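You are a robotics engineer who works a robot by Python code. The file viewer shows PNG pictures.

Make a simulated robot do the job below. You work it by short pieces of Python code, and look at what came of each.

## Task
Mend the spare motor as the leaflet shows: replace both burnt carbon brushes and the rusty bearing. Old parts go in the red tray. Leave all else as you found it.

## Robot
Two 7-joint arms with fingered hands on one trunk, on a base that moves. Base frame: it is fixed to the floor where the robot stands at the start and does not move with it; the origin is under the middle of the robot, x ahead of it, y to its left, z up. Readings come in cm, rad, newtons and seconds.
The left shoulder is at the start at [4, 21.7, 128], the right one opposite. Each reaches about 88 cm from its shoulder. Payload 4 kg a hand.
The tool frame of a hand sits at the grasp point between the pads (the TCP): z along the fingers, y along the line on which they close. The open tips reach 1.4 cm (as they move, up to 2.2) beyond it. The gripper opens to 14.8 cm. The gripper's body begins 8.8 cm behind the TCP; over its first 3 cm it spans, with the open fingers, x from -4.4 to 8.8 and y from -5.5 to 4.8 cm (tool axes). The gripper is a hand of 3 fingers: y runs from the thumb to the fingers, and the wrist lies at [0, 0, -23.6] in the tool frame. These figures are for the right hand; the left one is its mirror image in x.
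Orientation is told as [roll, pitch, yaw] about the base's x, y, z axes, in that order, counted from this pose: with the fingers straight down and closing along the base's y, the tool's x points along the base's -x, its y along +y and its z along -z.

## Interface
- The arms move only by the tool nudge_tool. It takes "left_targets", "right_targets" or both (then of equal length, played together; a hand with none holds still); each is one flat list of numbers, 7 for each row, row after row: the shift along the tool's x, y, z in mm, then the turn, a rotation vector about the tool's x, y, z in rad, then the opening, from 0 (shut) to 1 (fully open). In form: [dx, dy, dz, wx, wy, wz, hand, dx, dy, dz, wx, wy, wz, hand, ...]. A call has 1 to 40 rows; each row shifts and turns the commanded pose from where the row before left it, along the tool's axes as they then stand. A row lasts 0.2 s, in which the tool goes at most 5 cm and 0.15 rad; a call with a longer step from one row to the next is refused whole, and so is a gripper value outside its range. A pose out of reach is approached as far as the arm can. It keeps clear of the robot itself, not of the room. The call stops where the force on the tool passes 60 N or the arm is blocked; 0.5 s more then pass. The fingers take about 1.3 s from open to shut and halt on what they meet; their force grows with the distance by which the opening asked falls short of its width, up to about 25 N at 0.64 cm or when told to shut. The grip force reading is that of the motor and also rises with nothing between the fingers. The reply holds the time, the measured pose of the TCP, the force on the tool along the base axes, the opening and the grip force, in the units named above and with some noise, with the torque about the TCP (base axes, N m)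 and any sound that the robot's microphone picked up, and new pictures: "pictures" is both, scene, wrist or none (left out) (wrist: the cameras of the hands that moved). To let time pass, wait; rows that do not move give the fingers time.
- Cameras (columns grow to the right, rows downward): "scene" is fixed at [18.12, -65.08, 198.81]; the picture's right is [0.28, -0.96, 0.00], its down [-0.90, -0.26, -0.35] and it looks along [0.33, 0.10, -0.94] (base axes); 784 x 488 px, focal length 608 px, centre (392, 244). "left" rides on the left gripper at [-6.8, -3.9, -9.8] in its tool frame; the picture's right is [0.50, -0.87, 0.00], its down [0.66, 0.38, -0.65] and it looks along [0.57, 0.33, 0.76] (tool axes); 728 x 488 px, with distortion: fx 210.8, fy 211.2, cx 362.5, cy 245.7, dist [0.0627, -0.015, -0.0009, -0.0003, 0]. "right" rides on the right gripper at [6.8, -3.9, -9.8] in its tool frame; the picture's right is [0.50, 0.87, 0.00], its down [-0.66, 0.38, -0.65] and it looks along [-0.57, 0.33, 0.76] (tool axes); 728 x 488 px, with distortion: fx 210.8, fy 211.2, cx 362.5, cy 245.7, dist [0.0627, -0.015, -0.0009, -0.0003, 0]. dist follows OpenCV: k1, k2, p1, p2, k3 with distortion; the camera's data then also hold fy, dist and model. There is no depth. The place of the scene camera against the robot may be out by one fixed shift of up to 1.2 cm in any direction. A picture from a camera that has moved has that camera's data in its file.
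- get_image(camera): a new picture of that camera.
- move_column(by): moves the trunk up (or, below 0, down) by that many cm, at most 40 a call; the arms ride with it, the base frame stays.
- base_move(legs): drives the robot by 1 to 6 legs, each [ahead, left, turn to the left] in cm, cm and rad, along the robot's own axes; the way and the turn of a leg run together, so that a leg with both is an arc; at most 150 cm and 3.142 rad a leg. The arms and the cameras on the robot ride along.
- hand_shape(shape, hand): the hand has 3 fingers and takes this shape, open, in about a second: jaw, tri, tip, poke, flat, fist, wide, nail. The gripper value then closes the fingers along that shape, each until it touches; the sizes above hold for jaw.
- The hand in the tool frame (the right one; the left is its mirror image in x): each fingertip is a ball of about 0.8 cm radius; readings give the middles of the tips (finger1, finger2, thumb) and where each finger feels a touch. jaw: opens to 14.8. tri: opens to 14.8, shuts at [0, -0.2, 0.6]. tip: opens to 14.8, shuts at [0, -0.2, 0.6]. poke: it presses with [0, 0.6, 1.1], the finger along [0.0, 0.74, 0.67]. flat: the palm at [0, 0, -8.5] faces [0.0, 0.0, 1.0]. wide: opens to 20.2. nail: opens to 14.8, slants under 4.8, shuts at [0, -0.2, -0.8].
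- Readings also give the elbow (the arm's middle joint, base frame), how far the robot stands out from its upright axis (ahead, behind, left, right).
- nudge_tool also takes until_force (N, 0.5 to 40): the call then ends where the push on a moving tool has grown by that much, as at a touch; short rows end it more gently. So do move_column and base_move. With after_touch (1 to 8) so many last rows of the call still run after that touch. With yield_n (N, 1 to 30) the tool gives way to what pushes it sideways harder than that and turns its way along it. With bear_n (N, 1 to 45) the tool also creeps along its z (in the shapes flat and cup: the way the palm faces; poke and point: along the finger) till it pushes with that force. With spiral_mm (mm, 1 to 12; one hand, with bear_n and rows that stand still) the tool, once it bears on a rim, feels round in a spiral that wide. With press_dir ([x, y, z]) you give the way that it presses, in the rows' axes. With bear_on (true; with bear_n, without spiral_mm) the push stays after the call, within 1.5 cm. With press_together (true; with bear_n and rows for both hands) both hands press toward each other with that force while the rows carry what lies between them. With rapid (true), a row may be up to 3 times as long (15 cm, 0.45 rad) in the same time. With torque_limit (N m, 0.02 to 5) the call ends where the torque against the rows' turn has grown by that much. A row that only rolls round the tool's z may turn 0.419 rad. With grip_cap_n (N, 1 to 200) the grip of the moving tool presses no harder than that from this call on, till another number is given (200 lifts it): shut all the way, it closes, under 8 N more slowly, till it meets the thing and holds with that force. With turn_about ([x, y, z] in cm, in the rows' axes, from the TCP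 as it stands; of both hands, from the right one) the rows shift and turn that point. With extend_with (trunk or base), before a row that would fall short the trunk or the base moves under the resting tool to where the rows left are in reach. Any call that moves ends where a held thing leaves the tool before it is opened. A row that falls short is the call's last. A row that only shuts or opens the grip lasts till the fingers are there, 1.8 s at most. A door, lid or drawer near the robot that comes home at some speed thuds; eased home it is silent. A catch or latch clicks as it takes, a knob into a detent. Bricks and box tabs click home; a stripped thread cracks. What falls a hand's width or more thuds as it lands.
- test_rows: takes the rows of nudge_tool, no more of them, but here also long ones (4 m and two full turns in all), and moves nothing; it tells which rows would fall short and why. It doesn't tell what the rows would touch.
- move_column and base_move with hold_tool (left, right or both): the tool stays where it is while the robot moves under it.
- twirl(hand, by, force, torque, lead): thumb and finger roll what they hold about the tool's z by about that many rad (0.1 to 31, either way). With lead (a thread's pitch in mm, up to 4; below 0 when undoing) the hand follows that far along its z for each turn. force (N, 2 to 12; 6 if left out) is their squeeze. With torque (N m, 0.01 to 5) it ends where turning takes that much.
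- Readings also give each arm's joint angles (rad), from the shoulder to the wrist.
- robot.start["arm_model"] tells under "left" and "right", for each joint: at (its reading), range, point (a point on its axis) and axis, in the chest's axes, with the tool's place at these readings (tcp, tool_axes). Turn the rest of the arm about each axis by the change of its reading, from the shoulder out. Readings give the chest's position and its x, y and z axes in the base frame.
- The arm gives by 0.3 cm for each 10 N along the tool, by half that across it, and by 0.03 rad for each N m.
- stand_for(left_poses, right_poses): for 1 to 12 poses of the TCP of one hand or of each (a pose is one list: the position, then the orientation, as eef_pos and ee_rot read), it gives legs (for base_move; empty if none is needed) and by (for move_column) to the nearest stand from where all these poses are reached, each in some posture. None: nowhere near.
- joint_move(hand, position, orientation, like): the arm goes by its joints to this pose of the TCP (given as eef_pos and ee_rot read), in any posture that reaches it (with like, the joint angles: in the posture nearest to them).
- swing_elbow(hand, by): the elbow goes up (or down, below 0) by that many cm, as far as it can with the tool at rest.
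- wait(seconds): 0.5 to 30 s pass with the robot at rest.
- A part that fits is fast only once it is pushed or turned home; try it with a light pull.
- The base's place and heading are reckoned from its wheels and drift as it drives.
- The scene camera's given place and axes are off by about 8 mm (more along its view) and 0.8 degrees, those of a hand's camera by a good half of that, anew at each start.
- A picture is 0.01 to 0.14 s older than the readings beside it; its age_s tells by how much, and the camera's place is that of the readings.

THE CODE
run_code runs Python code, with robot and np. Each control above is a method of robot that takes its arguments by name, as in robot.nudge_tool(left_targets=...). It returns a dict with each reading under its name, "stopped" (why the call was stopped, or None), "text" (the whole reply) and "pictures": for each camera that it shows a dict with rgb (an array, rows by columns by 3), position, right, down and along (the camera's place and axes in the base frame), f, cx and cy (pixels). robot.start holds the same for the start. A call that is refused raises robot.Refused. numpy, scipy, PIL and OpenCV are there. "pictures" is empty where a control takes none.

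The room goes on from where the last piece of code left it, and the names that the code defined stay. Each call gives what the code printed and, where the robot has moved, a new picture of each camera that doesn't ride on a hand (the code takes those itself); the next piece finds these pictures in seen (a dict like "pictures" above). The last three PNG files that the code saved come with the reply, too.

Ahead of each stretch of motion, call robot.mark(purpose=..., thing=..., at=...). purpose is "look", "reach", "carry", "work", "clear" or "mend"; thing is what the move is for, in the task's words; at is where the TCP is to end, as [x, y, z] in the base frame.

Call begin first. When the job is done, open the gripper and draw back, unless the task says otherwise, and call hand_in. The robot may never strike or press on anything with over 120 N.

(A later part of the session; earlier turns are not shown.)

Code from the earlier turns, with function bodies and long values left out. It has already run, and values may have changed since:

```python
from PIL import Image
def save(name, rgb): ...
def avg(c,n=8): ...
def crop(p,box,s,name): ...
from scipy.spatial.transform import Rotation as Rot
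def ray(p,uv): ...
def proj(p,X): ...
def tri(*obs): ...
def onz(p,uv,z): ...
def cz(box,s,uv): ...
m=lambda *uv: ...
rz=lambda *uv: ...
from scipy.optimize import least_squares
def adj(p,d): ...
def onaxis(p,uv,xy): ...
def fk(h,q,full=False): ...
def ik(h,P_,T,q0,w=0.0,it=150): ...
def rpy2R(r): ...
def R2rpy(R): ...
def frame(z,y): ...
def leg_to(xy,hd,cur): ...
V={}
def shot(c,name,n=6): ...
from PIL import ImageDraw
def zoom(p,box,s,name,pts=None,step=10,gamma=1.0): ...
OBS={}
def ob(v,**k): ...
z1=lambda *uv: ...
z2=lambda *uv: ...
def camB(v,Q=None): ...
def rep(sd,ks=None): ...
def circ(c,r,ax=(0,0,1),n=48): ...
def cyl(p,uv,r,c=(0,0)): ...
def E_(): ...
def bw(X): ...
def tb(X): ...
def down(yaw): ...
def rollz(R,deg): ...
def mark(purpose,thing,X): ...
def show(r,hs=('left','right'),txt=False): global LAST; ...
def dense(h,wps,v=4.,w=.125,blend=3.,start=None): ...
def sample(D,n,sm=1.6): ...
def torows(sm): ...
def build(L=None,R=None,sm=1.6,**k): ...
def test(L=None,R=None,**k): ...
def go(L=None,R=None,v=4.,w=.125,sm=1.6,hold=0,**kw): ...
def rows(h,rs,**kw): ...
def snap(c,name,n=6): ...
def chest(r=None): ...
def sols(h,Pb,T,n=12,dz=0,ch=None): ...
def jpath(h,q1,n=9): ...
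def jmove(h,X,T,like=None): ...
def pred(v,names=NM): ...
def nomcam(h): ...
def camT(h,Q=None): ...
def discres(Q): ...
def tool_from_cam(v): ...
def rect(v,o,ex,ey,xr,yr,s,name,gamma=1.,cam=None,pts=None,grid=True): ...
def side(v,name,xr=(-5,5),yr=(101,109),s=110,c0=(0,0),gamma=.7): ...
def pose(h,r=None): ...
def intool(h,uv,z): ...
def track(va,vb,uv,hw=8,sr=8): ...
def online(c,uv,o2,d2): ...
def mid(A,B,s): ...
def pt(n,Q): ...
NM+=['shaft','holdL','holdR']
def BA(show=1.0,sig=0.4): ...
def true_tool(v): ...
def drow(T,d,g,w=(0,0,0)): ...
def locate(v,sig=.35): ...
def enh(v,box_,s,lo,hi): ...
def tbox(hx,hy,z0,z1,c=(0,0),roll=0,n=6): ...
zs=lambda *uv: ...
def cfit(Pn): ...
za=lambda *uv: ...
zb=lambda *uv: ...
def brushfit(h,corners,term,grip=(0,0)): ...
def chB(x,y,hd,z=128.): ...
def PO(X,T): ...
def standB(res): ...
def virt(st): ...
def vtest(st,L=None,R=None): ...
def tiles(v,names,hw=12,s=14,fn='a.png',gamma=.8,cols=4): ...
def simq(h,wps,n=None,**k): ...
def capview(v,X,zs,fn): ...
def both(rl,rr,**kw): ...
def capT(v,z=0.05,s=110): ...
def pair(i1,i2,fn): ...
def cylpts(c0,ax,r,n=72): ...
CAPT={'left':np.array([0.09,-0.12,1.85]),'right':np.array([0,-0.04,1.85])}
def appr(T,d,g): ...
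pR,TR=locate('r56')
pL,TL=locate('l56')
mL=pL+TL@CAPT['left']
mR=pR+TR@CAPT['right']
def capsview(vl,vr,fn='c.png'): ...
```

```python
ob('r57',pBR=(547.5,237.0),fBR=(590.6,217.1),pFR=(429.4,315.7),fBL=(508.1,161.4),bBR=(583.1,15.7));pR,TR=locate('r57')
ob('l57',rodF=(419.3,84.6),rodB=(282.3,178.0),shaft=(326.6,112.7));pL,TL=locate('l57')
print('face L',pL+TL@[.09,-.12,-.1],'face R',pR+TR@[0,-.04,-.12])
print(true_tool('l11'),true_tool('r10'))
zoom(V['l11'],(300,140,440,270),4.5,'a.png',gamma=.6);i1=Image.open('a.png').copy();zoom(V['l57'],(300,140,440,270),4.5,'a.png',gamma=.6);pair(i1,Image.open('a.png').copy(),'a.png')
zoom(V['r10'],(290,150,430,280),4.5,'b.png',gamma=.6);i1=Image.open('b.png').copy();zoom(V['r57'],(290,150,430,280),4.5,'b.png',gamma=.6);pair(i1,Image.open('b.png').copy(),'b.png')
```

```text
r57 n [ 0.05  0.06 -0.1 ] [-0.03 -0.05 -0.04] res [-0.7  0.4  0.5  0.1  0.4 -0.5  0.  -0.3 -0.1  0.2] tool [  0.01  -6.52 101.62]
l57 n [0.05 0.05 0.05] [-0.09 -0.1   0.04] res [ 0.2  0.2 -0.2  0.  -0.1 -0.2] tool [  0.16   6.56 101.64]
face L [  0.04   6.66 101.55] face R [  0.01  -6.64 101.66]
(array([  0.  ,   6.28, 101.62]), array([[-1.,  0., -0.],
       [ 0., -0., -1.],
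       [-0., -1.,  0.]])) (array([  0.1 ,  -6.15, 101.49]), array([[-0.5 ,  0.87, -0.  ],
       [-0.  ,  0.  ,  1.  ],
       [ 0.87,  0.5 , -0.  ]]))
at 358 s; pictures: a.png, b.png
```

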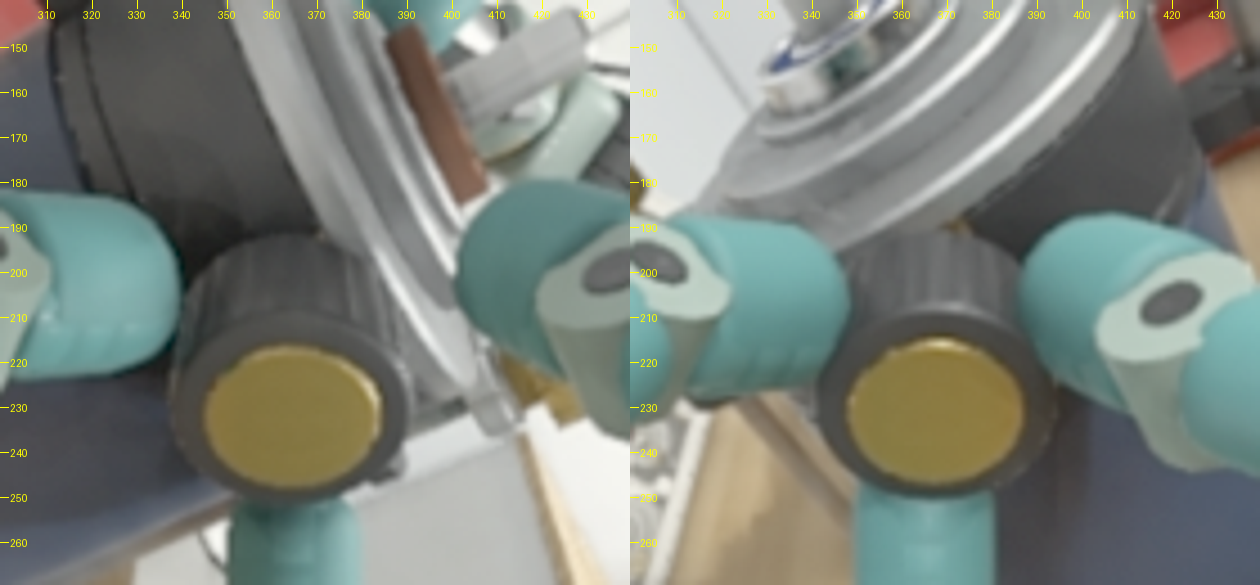

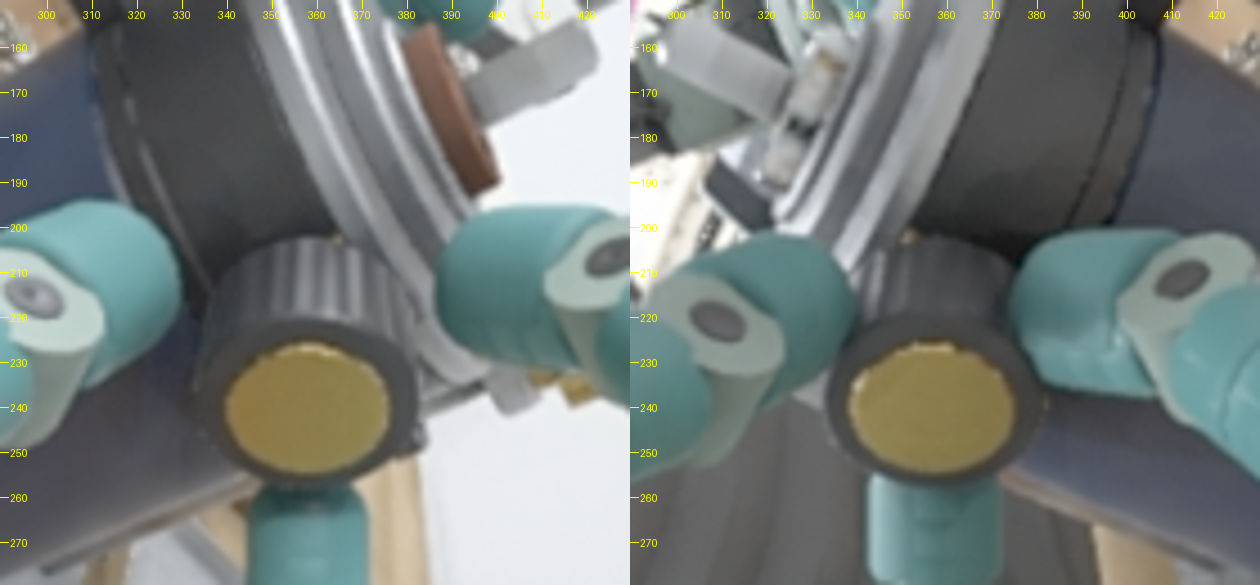

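```python
def stroke(h,n=13,da=0.4,g=0.1,**kw):
    p0,T0=pose(h)
    r=rows(h,[[0,0,0,0,0,da,g]]*n,turn_about=[float(CAPT[h][0]),float(CAPT[h][1]),0.],**kw)
    p,T=pose(h);a=Rot.from_matrix(T0.T@T).as_rotvec()[2];print('  turned',round(a%(2*np.pi),2),'axis pt',p+T@[*CAPT[h][:2],0],'was',p0+T0@[*CAPT[h][:2],0]);return r
r=stroke('left',bear_n=3,torque_limit=0.12)
a=snap('left','l58');zoom(a,(0,0,728,488),2,'a.png',pts=pred('l58',NM),step=50)
```

```text
time_s: 361.9|left_touch: [[-1.2, 0.77, 0.54], [1.33, 0.77, 0.53], [0.08, -1.7, 0.59]]|right_touch: [[1.3, 0.68, 0.55], [-1.28, 0.72, 0.53], [0.0, -1.7, 0.44]]|left joints allow a turn about the tool's z of: [0.873, -6.283] | stopped: None
  left p [  0.1    6.23 101.54] z [-0.003, -1.0, -0.002] y [0.471, 0.001, -0.882] F [-0.09  2.15  0.9 ] M [-0.02 -0.01  0.02] w 2.76 g 9.8 
     q [0.656, 0.056, -0.897, 1.347, -1.449, 1.058, -2.138] tips [[-1.72, 1.0, 0.58], [1.68, 1.0, 0.62], [-0.03, -2.1, 0.45]]
  turned 5.2 axis pt [  0.02   6.35 101.55] was [ -0.01   6.5  101.49]
at 362 s; pictures: scene, a.png
```

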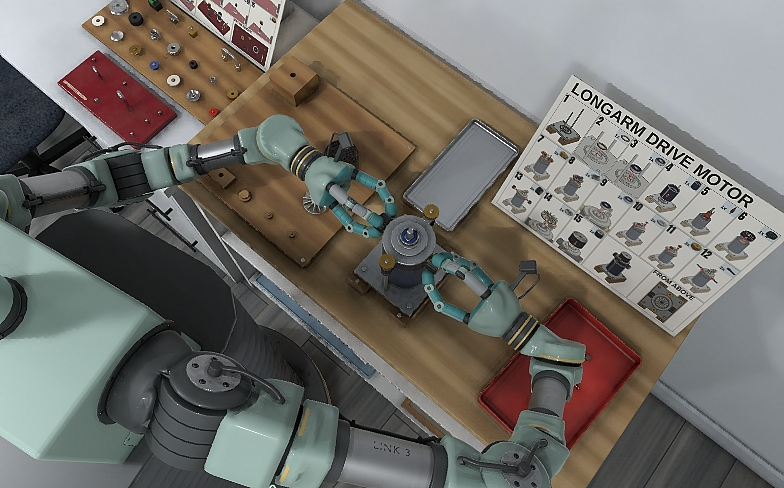

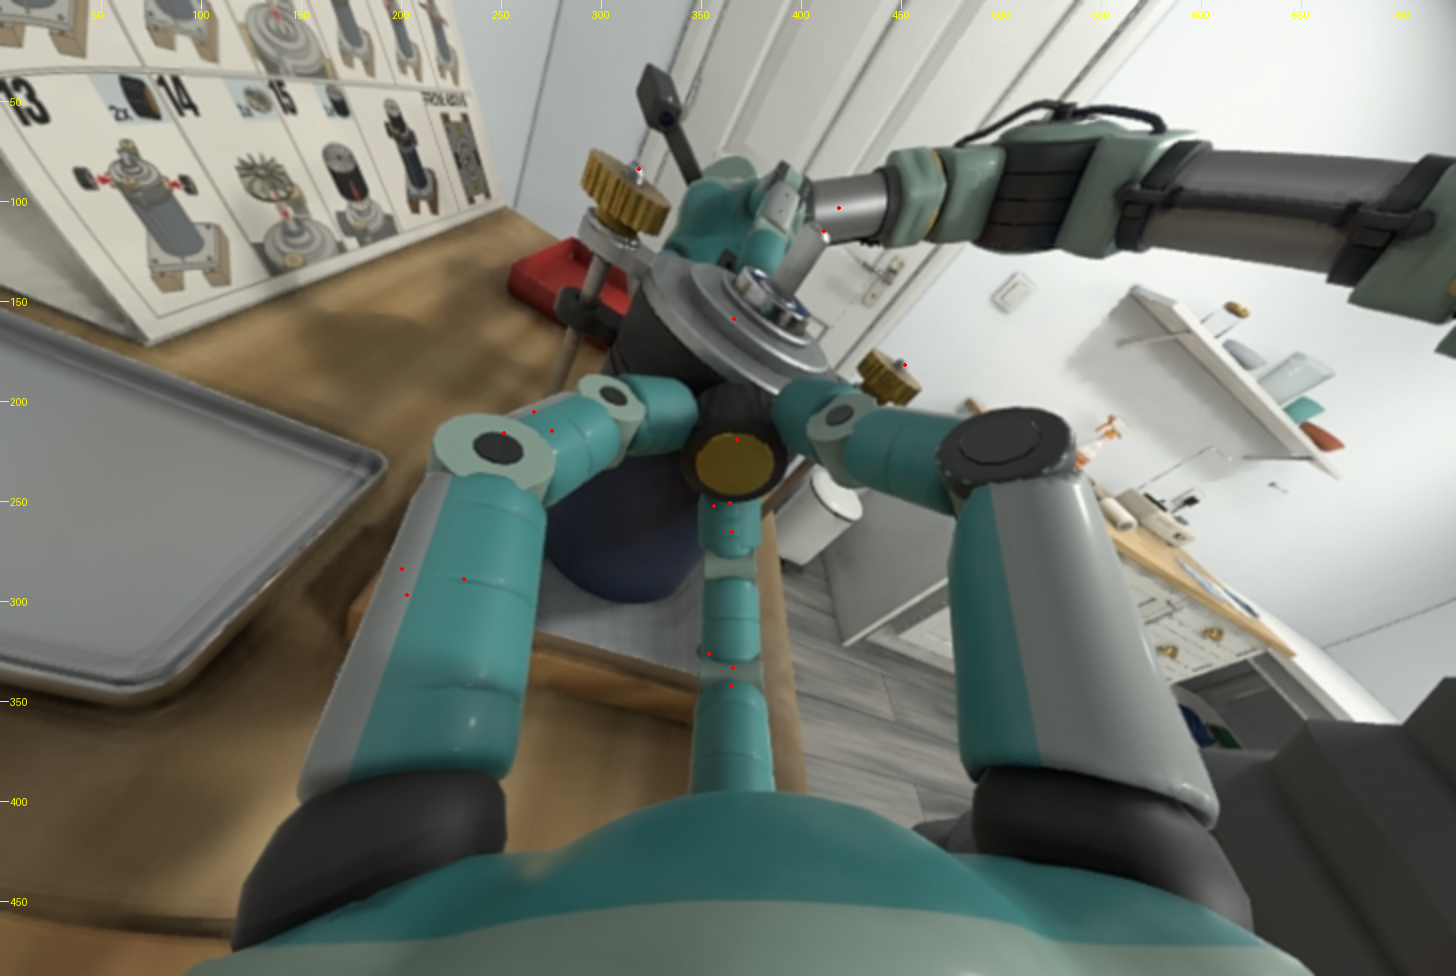

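```python
r=stroke('right',bear_n=3,torque_limit=0.12)
b=snap('right','r58');zoom(b,(0,0,728,488),2,'a.png',pts=pred('r58',NM),step=50)
```

```text
time_s: 365.7|left_touch: [[-1.22, 0.77, 0.64], [1.33, 0.84, 0.49], [0.14, -1.72, 0.57]]|right_touch: [[1.23, 0.89, 0.51], [-1.26, 0.76, 0.48], [0.06, -1.6, 0.42]]|right joints allow a turn about the tool's z of: [0.873, -5.585] | stopped: None
  right p [  0.09  -6.55 101.62] z [-0.003, 1.0, -0.001] y [0.881, 0.002, -0.472] F [ 0.71 -1.33 -1.1 ] M [-0.01 -0.05 -0.04] w 2.83 g 9.9 
     q [1.206, 1.258, -2.014, 1.319, -0.253, 1.693, 2.307] tips [[1.81, 1.05, 0.51], [-1.73, 1.01, 0.49], [-0.02, -2.13, 0.5]]
  turned 5.2 axis pt [ -0.09  -6.55 101.69] was [ -0.01  -6.57 101.75]
at 366 s; pictures: scene, a.png
```

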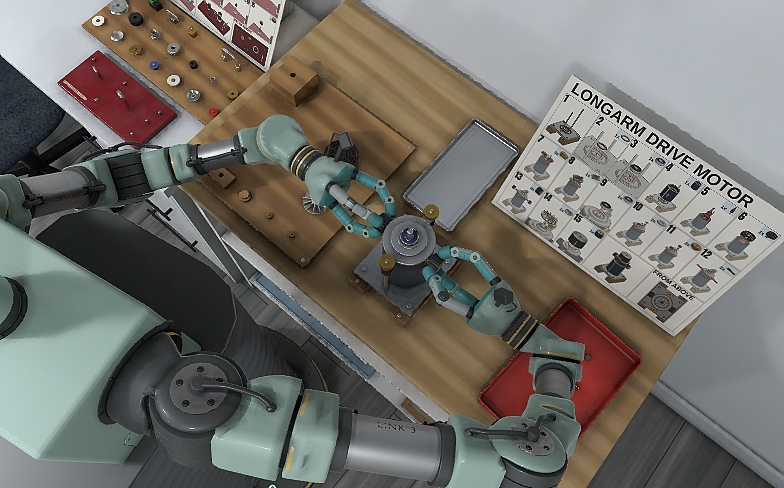

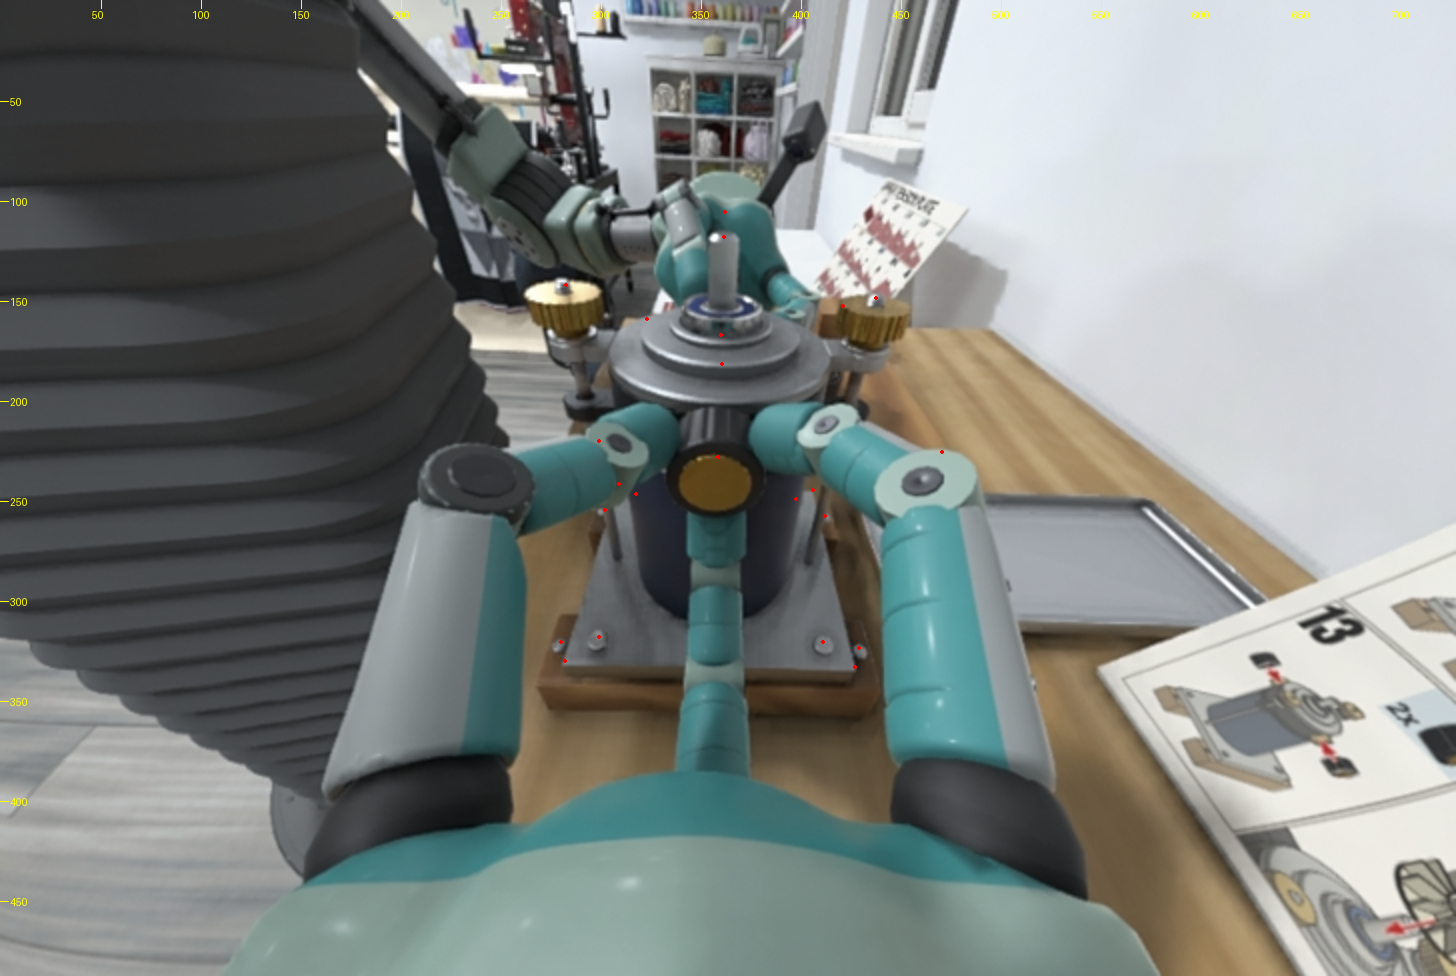

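```python
tiles('r58',['pBR','fBR','pFR','fFR','rodF','rodB','shaft','fFL'],fn='a.png')
tiles('l58',['rodF','rodB','shaft'],fn='b.png')
capsview('l58','r58')
```

```text
r58 {'pBR': (399, 308), 'fBR': (417, 312), 'pFR': (287, 306), 'fFR': (268, 309), 'rodF': (270, 130), 'rodB': (426, 137), 'shaft': (350, 106), 'fFL': (290, 242)}
l58 {'rodF': (440, 170), 'rodB': (307, 72), 'shaft': (399, 103)}
at 366 s; pictures: a.png, b.png, c.png
```

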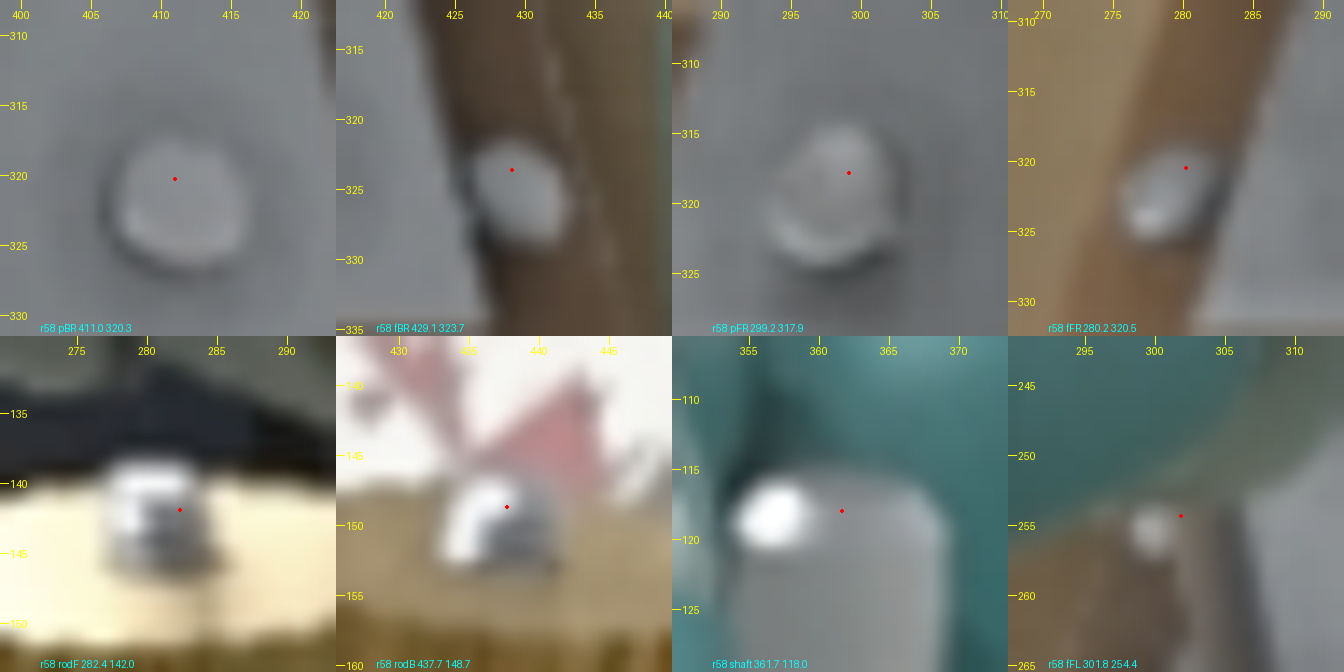

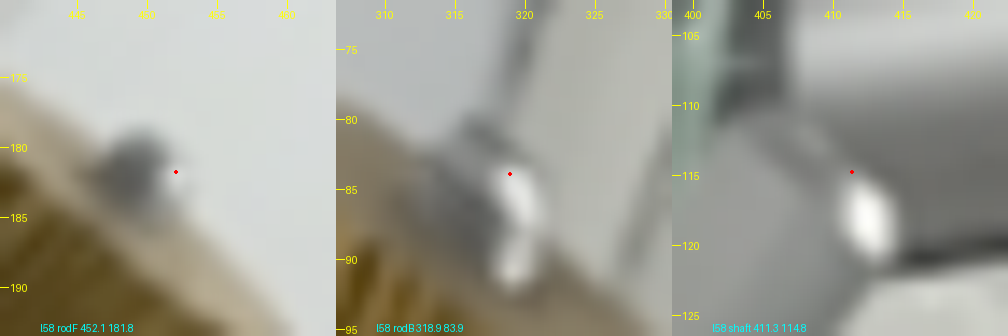

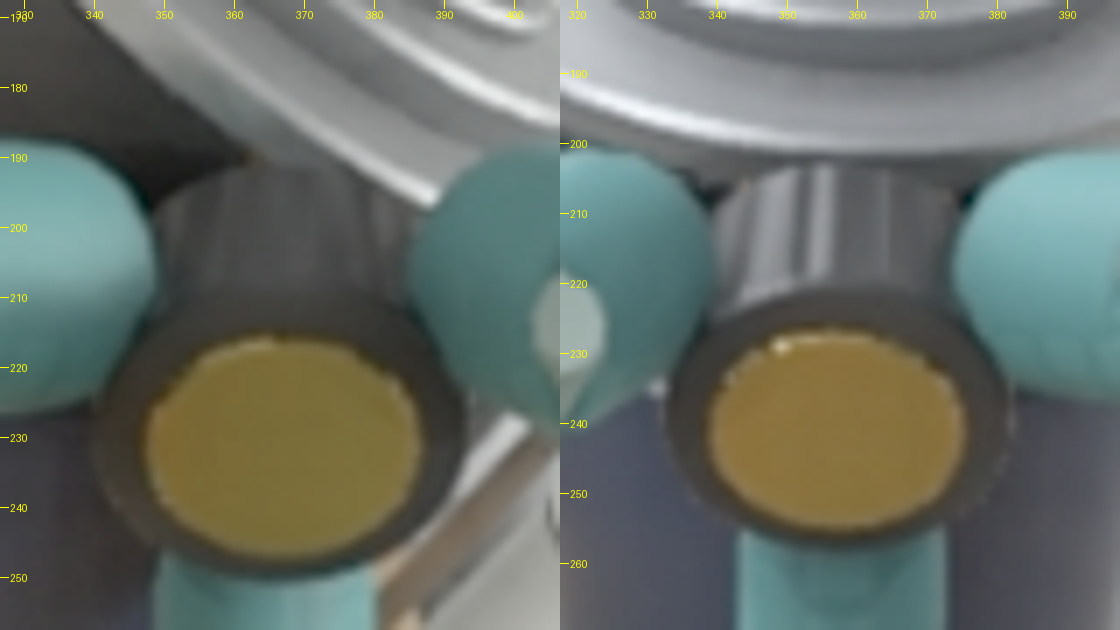

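```python
ob('r58',pBR=(411.6,321.6),fBR=(429.7,325.0),pFR=(298.2,319.0),fFR=(278.9,322.1),rodF=(280.5,141.5),rodB=(437.2,148.6),shaft=(361.5,117.8),fFL=(299.8,255.3));pR,TR=locate('r58')
ob('l58',rodF=(450.3,181.3),rodB=(317.6,84.2),shaft=(409.3,115.3));pL,TL=locate('l58')
print('face L',pL+TL@[.07,-.14,-.11],'face R',pR+TR@[0.03,-.02,-.13])
z0=[0,0,0,0,0,0,0.1]
r=both([[0,0,-2.2,0,0,0,0.1],z0,z0,z0],[[0,0,-2.2,0,0,0,0.1],z0,z0,z0])
R_,_=E_();print(R_.T@r['left_mean force'],R_.T@r['right_mean force'])
```

```text
r58 n [ 0.05  0.13 -0.09] [ 0.11 -0.1  -0.19] res [-0.6 -0.1 -0.6 -0.2 -0.1  0.4  0.1  0.   0.3  0.2  0.5 -0.  -0.5 -0.3  1.1 -0.1] tool [ -0.03  -6.39 101.6 ]
l58 n [-0.01  0.1   0.06] [-0.04  0.03 -0.08] res [-0.   0.3 -0.1  0.1  0.2 -0.3] tool [  0.09   6.43 101.55]
face L [ -0.04   6.54 101.65] face R [ -0.03  -6.52 101.64]
time_s: 366.6|left_mean force: [-0.41, 0.24, 0.3]|left_touch: [[-1.24, 0.77, 0.62], [1.18, 0.81, 0.45], [0.03, -1.72, 0.53]]|right_mean force: [0.13, -0.08, -0.66]|right_touch: [[1.32, 0.63, 0.5], [-1.26, 0.75, 0.56], [0.12, -1.6, 0.5]]|left joints allow a turn about the tool's z of: [0.698, -6.283]|right joints allow a turn about the tool's z of: [0.873, -5.585] | stopped: None
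  left p [  0.12   6.31 101.57] z [-0.002, -1.0, -0.002] y [0.467, 0.0, -0.884] F [ 0.16 -0.36 -0.2 ] M [-0.02  0.   -0.06] w 2.75 g 9.8 
     q [0.658, 0.058, -0.895, 1.346, -1.447, 1.059, -2.138] tips [[-1.72, 1.0, 0.58], [1.68, 1.0, 0.62], [0.0, -2.17, 0.51]]
  right p [  0.12  -6.48 101.55] z [-0.003, 1.0, 0.0] y [0.881, 0.002, -0.472] F [-0.18  1.13  0.4 ] M [-0.03  0.03  0.01] w 2.99 g 7.0 
     q [1.204, 1.258, -2.014, 1.316, -0.255, 1.696, 2.306] tips [[1.81, 1.05, 0.51], [-1.73, 1.01, 0.49], [-0.01, -2.23, 0.5]]
[-0.47  0.05  0.3 ] [ 0.15 -0.02 -0.66]
at 367 s; pictures: scene
```

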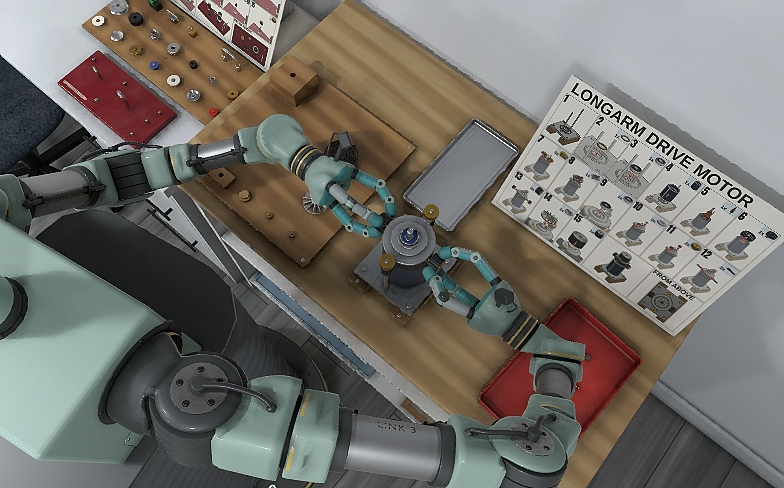

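```python
def rollrows(h,n,da,g,lead=0.):
    c=np.r_[CAPT[h][:2],0];d=(c-Rot.from_rotvec([0,0,da]).as_matrix()@c)*10
    return [[d[0],d[1],lead*da/(2*np.pi),0,0,da,g]]*n
CAPT['left'][:2]=[0.07,-0.13];CAPT['right'][:2]=[0.01,-0.04]
mk=lambda h:[[0,0,0,0,0,0,0.26]]+rollrows(h,13,-0.4,0.26)+[[0,0,0,0,0,0,0.1]]
try:
    r=both(mk('left'),mk('right'))
except robot.Refused as e: print(e)
b=snap('right','r59');a=snap('left','l59');capsview('l59','r59')
```

```text
time_s: 371.6|left_touch: [[-1.27, 0.66, 0.53], [1.32, 0.69, 0.57], [0.05, -1.62, 0.53]]|right_touch: [[1.31, 0.84, 0.62], [-1.35, 0.8, 0.48], [-0.01, -1.55, 0.53]]|left joints allow a turn about the tool's z of: [5.934, -1.396]|right joints allow a turn about the tool's z of: [6.109, -0.524] | stopped: None
  left p [  0.14   6.33 101.58] z [0.002, -1.0, -0.002] y [1.0, 0.002, 0.001] F [-0.79 -1.67  0.  ] M [-0.02  0.01  0.01] w 3.04 g 9.8 
     q [0.911, 0.18, -1.365, 1.353, -0.726, 0.724, 2.817] tips [[-1.67, 0.99, 0.55], [1.74, 1.06, 0.56], [0.0, -2.17, 0.51]]
  right p [ -0.11  -6.64 101.6 ] z [-0.001, 1.0, 0.0] y [-0.002, 0.0, -1.0] F [ 1.75  0.02 -0.7 ] M [-0.    0.01 -0.02] w 2.75 g 7.0 
     q [0.576, 1.257, -1.108, 1.318, -0.546, 1.663, -2.634] tips [[1.77, 1.03, 0.55], [-1.73, 1.01, 0.49], [-0.05, -2.03, 0.47]]
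at 372 s; pictures: scene, c.png
```

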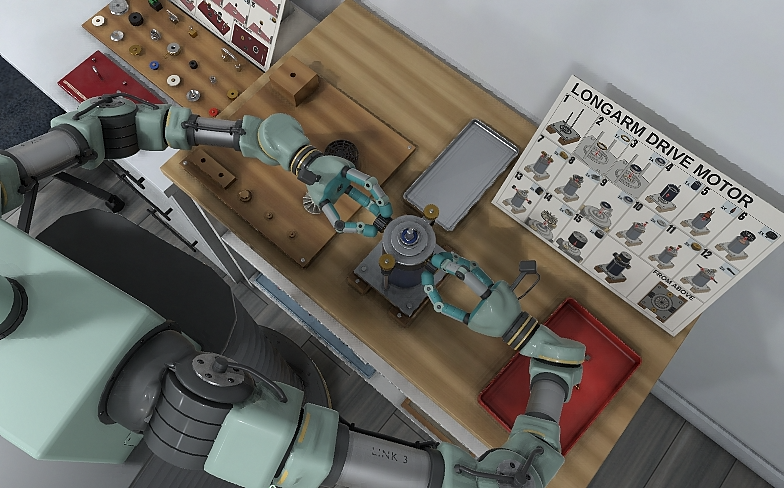

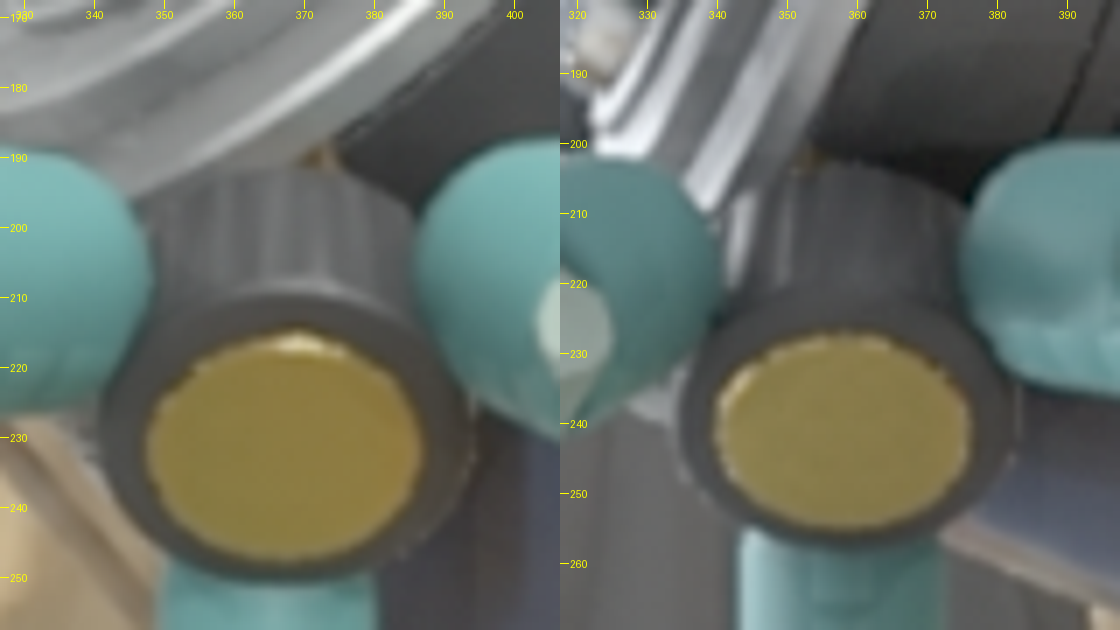

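```python
def retrack(va,vb,hw=7,sr=7):
    for (v,n),uv in list(OBS.items()):
        if v==va and not n.startswith(('hold','cap')):
            d,m=track(va,vb,uv,hw,sr);print('  ',n,d,m)
            if m>.8:OBS[(vb,n)]=tuple(np.array(uv)+d)
    return locate(vb)
pL,TL=retrack('l57','l59');pR,TR=retrack('r57','r59')
print(track('l57','l59',(367.3,231.2),22,4),track('r57','r59',(356.5,240),21,4))
def face(v,uv):
    c=camB(v);sg=1 if c['cam']=='left' else -1
    so=least_squares(lambda y:proj(c,[0,y[0],101.58])-uv,[sg*6.5]);return so.x[0].round(3),so.fun.round(2)
for v,uv in(('l11',(364.3,231.9)),('l57',(367.3,231.2)),('l58',(367.0,231.4)),('l59',np.array((367.3,231.2))+track('l57','l59',(367.3,231.2),22,4)[0]),('r10',(357.7,240.1)),('r57',(356.5,240)),('r58',(357,240.6)),('r59',np.array((356.5,240))+track('r57','r59',(356.5,240),21,4)[0])):print(v,face(v,uv))
```

```text
rodF [0.83 0.33] 0.995
   rodB [ 0.   -0.17] 0.994
   shaft [0.33 0.  ] 0.993
l59 n [ 0.11  0.01 -0.02] [-0.02 -0.12  0.1 ] res [ 0.1  0.3 -0.2  0.1 -0.  -0.2] tool [  0.15   6.53 101.66]
   pBR [2.17 0.17] 0.981
   fBR [3.   0.17] 0.969
   pFR [1. 7.] 0.445
   fBL [ 1.67 -0.5 ] 0.992
   bBR [ 2.67 -1.17] 0.99
r59 n [0.05 0.09 0.07] [ 0.03  0.02 -0.08] res [-0.6  0.1  0.3 -0.2  0.3 -0.2  0.   0.1] tool [ -0.03  -6.54 101.7 ]
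(array([-0.17,  0.67]), 0.991) (array([1.  , 0.83]), 0.954)
l11 (np.float64(6.428), array([ 0.17, -0.  ]))
l57 (np.float64(6.706), array([ 0.82, -0.02]))
l58 (np.float64(6.525), array([-0.36,  0.01]))
l59 (np.float64(6.709), array([ 0.95, -0.02]))
r10 (np.float64(-6.425), array([-0.13, -0.  ]))
r57 (np.float64(-6.59), array([1.2 , 0.03]))
r58 (np.float64(-6.524), array([0.59, 0.02]))
r59 (np.float64(-6.684), array([1.62, 0.04]))
at 372 s; pictures: none, as the robot has not moved
```

```python
vs=['l11','l12','l13','l14','r10','r11','r12','r13']
ims=[]
for v in vs:
    h=V[v]['cam'];zoom(V[v],(315,165,415,275) if h=='left' else (307,172,407,282),3.6,'a.png',gamma=.6);im=Image.open('a.png').copy();p,T=true_tool(v)
    ImageDraw.Draw(im).text((30,380),'%s %s roll y=%s'%(v,p.round(2),T[:,1].round(2)),fill=(0,255,255));ims.append(im);print(v,p,T[:,1],V[v].get('age_s'))
o=Image.new('RGB',(1440,792))
for i,im in enumerate(ims):o.paste(im,((i%4)*360,(i//4)*396))
o.save('a.png')
s=snap('scene','s59')
ims=[]
for v in ['s2','s3','s4','s5','s6','s59']:
    zoom(V[v],(362,200,457,285),5,'b.png',pts=pred('s52',['capL','capR']),gamma=.7);ims.append(Image.open('b.png').copy())
o=Image.new('RGB',(1425,850))
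for i,im in enumerate(ims):o.paste(im,((i%3)*475,(i//3)*425))
o.save('b.png')
```

```text
l11 [  0.     6.28 101.62] [ 0. -0. -1.] 0.041
l12 [ -0.04   7.14 101.6 ] [ 0.77 -0.   -0.64] 0.023
l13 [  0.05  11.64 101.49] [ 0.77 -0.   -0.64] 0.02
l14 [ 3.08 40.01 89.09] [ 0.18 -0.98 -0.  ] 0.032
r10 [  0.1   -6.15 101.49] [0.87 0.   0.5 ] 0.024
r11 [  0.01  -6.61 101.65] [0.87 0.01 0.5 ] 0.022
r12 [  0.09  -7.2  101.7 ] [ 0.5  -0.   -0.87] 0.046
r13 [  0.   -11.57 101.7 ] [ 0.5   0.   -0.87] 0.037
at 372 s; pictures: a.png, b.png
```

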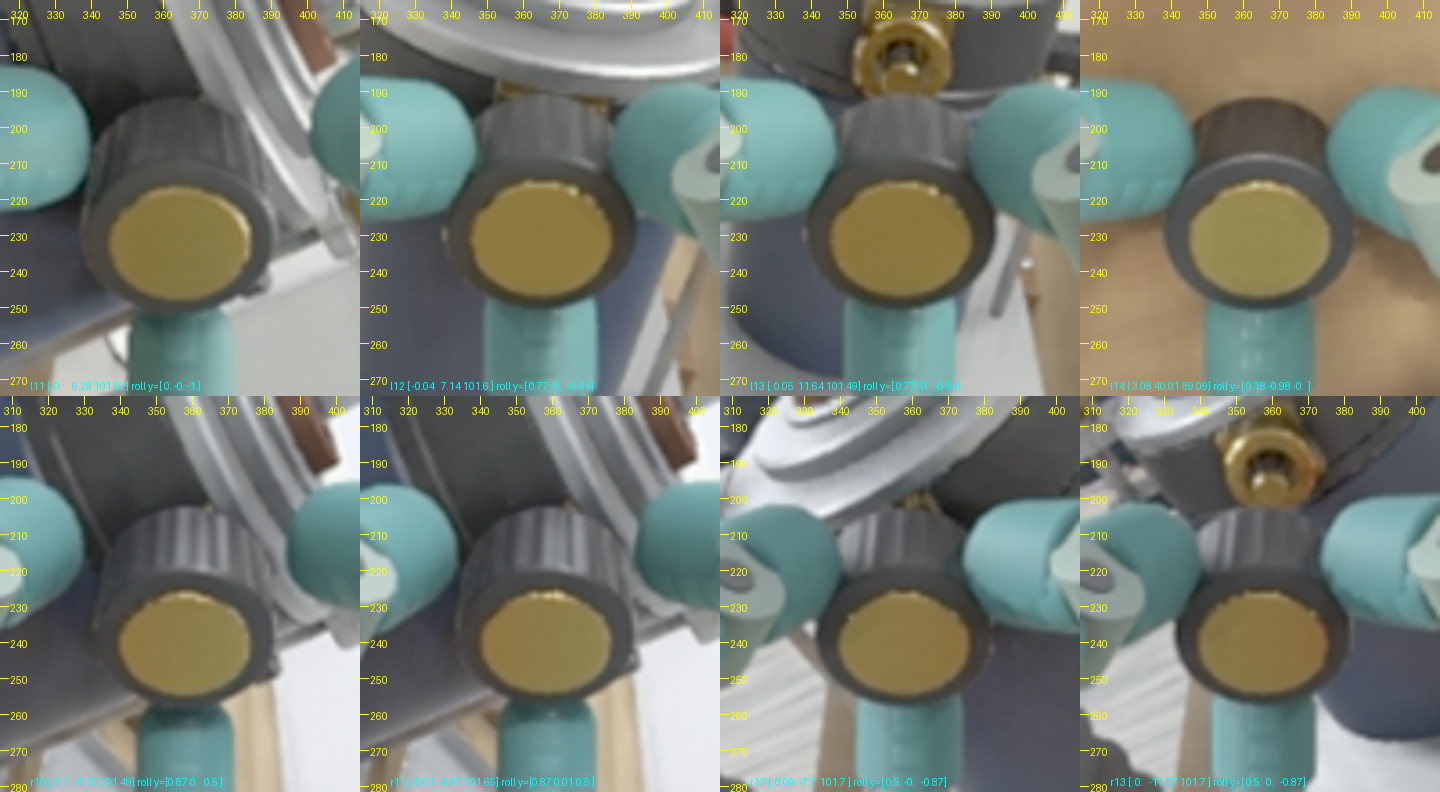

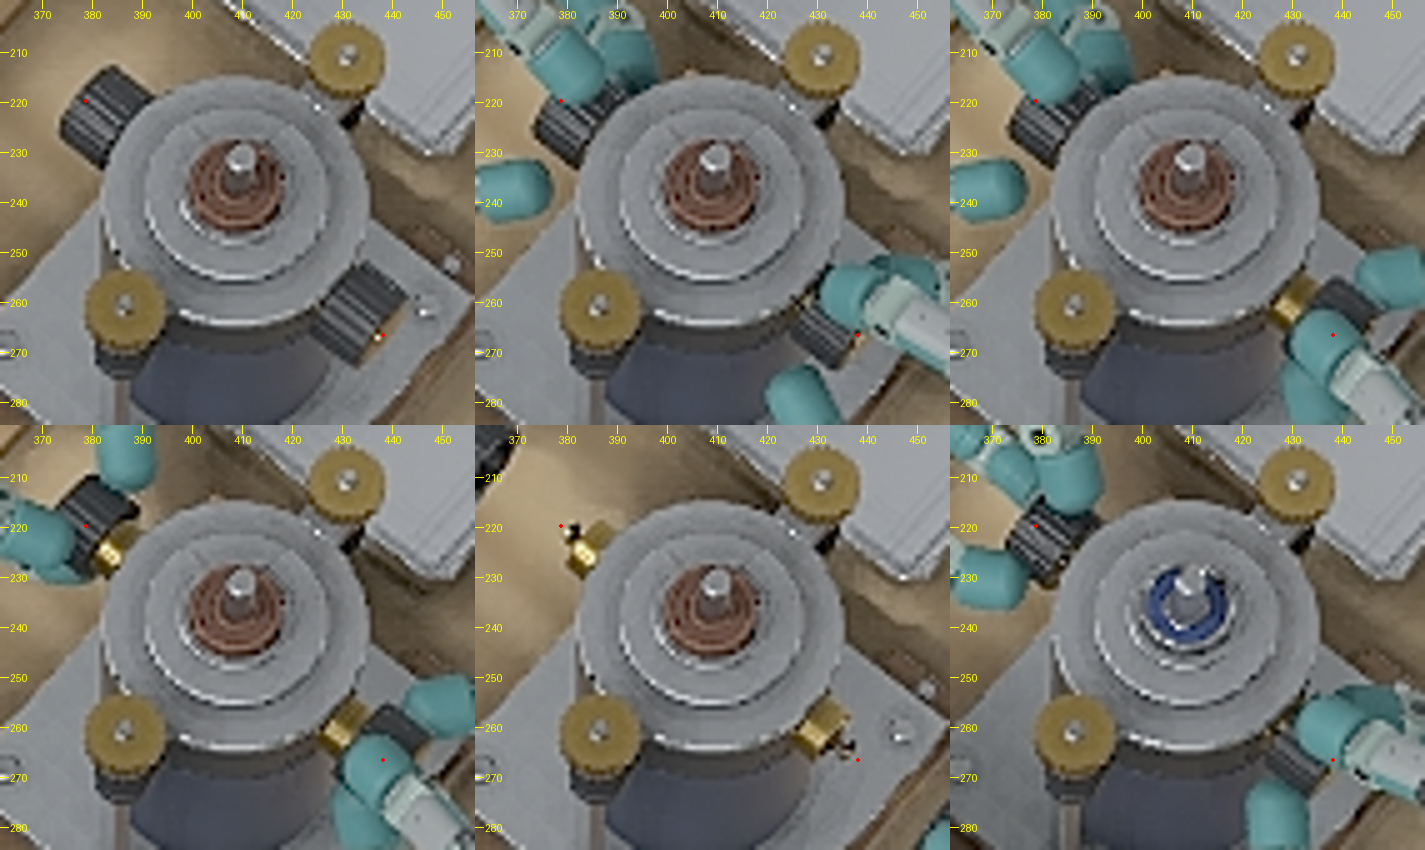

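```python
def stroke(h,n=13,da=0.4,g=0.1,pre=2,post=0,**kw):
    p0,T0=pose(h)
    r=rows(h,[[0,0,0,0,0,0,g]]*pre+[[0,0,0,0,0,da,g]]*n+[[0,0,0,0,0,0,g]]*post,turn_about=[float(CAPT[h][0]),float(CAPT[h][1]),0.],**kw)
    p,T=pose(h);a=Rot.from_matrix(T0.T@T).as_rotvec()[2];print('  turned',round(a%(2*np.pi),2),'axis pt',p+T@[*CAPT[h][:2],0],'was',p0+T0@[*CAPT[h][:2],0]);return r
r=stroke('left',bear_n=5,torque_limit=0.12)
print(r['text'])
a=snap('left','l60');s=snap('scene','s60')
pL,TL=retrack('l58','l60');d=track('l58','l60',(367.0,231.4),22,4);print(d,face('l60',np.array((367.0,231.4))+d[0]))
zoom(V['l58'],(300,140,440,270),4.5,'a.png',gamma=.6);i1=Image.open('a.png').copy();zoom(V['l60'],(300,140,440,270),4.5,'a.png',gamma=.6);pair(i1,Image.open('a.png').copy(),'a.png')
```

```text
time_s: 375.9|left_touch: [[-1.32, 0.67, 0.45], [1.42, 0.65, 0.47], [0.05, -1.71, 0.48]]|right_touch: [[1.33, 0.91, 0.59], [-1.43, 0.72, 0.46], [-0.12, -1.48, 0.36]]|left joints allow a turn about the tool's z of: [0.873, -6.283] | stopped: None
  left p [  0.17   5.9  101.52] z [0.003, -1.0, -0.001] y [0.47, 0.002, -0.883] F [-0.89  4.42 -0.3 ] M [-0.   -0.02 -0.06] w 3.17 g 9.9 
     q [0.665, 0.056, -0.918, 1.346, -1.426, 1.028, -2.136] tips [[-1.67, 0.99, 0.55], [1.74, 1.06, 0.56], [0.0, -2.17, 0.51]]
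  turned 5.2 axis pt [ -0.06   5.99 101.57] was [ -0.1    6.46 101.6 ]
time_s: 375.9
left_eef_pos: [56.74, -54.62, 101.52]
left_ee_rot: [-1.57, -0.489, -0.419]
left_contact_force: [1.0, 4.4, -0.3]
left_moment: [-0.01, -0.02, -0.06]
left_gripper_width: 3.17
left_grasp_force: 9.9
left_shape: tip
left_fingertips: [[-1.67, 0.99, 0.55], [1.74, 1.06, 0.56], [0.0, -2.17, 0.51]]
left_touch: [[-1.32, 0.67, 0.45], [1.42, 0.65, 0.47], [0.05, -1.71, 0.48]]
left_joint angles: [0.665, 0.056, -0.918, 1.346, -1.426, 1.028, -2.136]
left_elbow: [52.55, -8.41, 99.99]
right_eef_pos: [51.42, -65.98, 101.6]
right_ee_rot: [-1.571, -0.002, 2.721]
right_contact_force: [0.4, -0.3, 0.5]
right_moment: [-0.01, -0.03, 0.02]
right_gripper_width: 2.84
right_grasp_force: 6.9
right_shape: tip
right_fingertips: [[1.82, 1.15, 0.51], [-1.73, 1.01, 0.49], [-0.05, -2.03, 0.47]]
right_touch: [[1.33, 0.91, 0.59], [-1.43, 0.72, 0.46], [-0.12, -1.48, 0.36]]
right_joint angles: [0.576, 1.257, -1.108, 1.314, -0.548, 1.667, -2.635]
right_elbow: [18.95, -79.4, 117.09]
left joints allow a turn about the tool's z of: [0.873, -6.283]
trunk travel left (down, up): [-44.7, 5.8]
robot x, y, heading: [20.24, -22.7, -0.239]
stands out: [52.9, 27.6, 28.7, 64.0]
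chest position: [20.54, -22.8, 127.63]
chest axes: [[0.9711, -0.2388, -0.0038], [0.2388, 0.9711, 0.0016], [0.0033, -0.0025, 1.0]]
   rodF [2.67 2.  ] 0.997
   rodB [1.33 0.83] 0.989
   shaft [2.5  1.67] 0.739
l60 n [0.13 0.08 0.01] [ 0.   -0.02  0.02] res [ 0.2  0.2 -0.2 -0.1] tool [  0.15   6.12 101.49]
(array([1.  , 1.83]), 0.973) (np.float64(6.408), array([ 0.26, -0.01]))
at 376 s; pictures: scene, a.png
```

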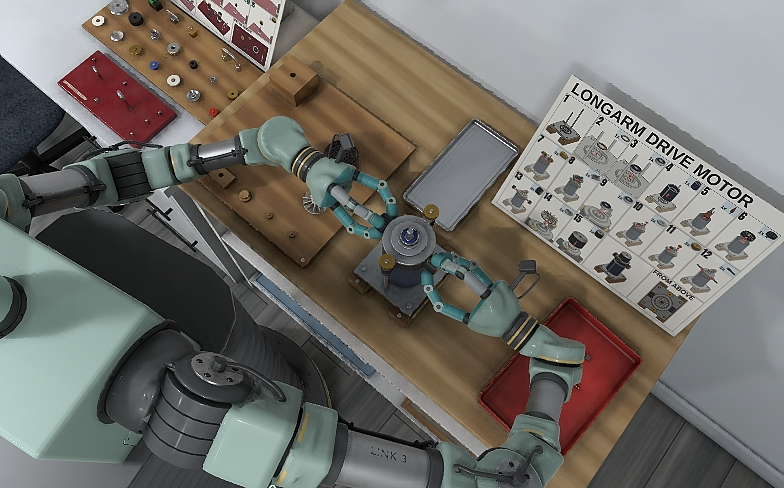

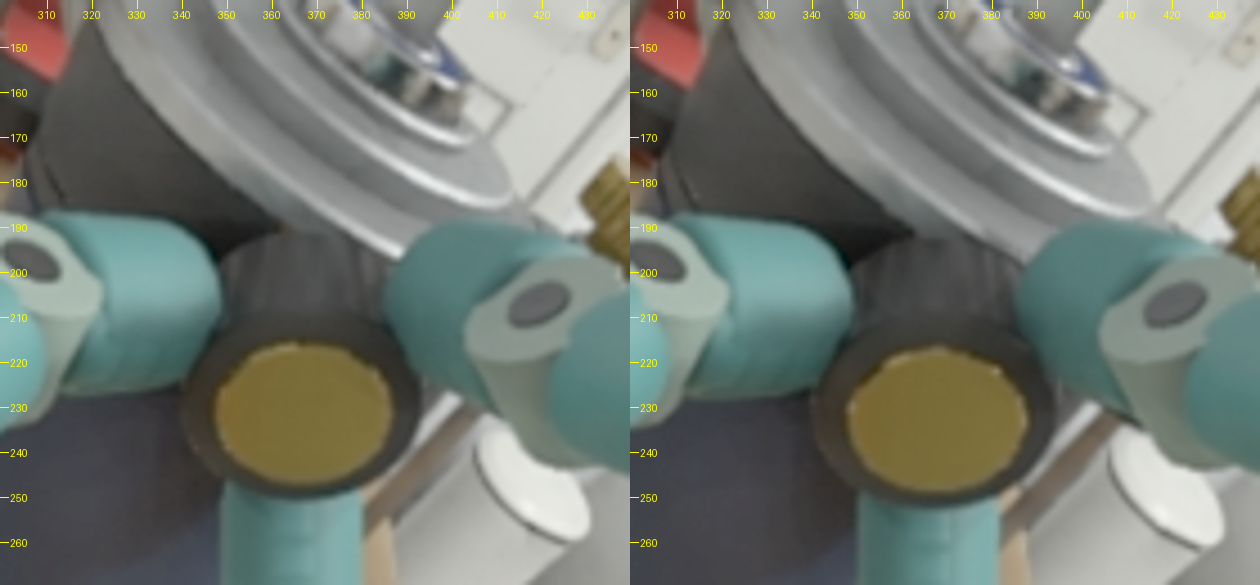

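```python
r=stroke('right',bear_n=4,torque_limit=0.12,pre=1)
b=snap('right','r60')
pR,TR=retrack('r58','r60');d=track('r58','r60',(357,240.6),21,4);print(d,face('r60',np.array((357,240.6))+d[0]))
s=snap('scene','s61')
ims=[]
for v in ['s2','s59','s61']:
    zoom(V[v],(362,200,457,285),5,'b.png',pts=pred('s52',['capL','capR']),gamma=.7);ims.append(Image.open('b.png').copy())
o=Image.new('RGB',(1425,425))
for i,im in enumerate(ims):o.paste(im,((i%3)*475,(i//3)*425))
o.save('b.png')
```

```text
time_s: 380.0|left_touch: [[-1.22, 0.58, 0.33], [1.37, 0.61, 0.51], [0.04, -1.77, 0.44]]|right_touch: [[1.32, 0.82, 0.55], [-1.32, 0.76, 0.5], [-0.11, -1.52, 0.52]]|right joints allow a turn about the tool's z of: [0.698, -5.76] | stopped: None
  right p [ -0.09  -6.32 101.66] z [0.001, 1.0, -0.003] y [0.882, -0.002, -0.47] F [ 0.97 -3.62  1.  ] M [ 0.04 -0.   -0.01] w 2.86 g 10.0 
     q [1.066, 1.276, -1.808, 1.33, -0.314, 1.662, 2.379] tips [[1.69, 1.06, 0.47], [-1.73, 1.01, 0.49], [0.0, -2.0, 0.45]]
  turned 5.2 axis pt [ -0.19  -6.18 101.57] was [ -0.04  -6.6  101.68]
   pBR [0.17 1.5 ] 0.924
   fBR [0.5  1.67] 0.989
   pFR [0.17 1.83] 0.961
   fFR [0.   2.17] 0.969
   rodF [-0.17  1.5 ] 0.996
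   rodB [0.67 1.  ] 0.888
   shaft [0.5 1.5] 0.995
   fFL [0. 1.] 0.948
r60 n [ 0.01 -0.06  0.08] [ 0.02 -0.22 -0.24] res [-0.2  0.1 -0.4 -0.2 -0.2  0.5  0.  -0.2  0.2  0.2  0.6  0.2 -0.7 -0.5  1.  -0. ] tool [ -0.06  -6.21 101.64]
(array([0.67, 1.67]), 0.972) (np.float64(-6.459), array([0.43, 0.01]))
at 380 s; pictures: scene, b.png
```

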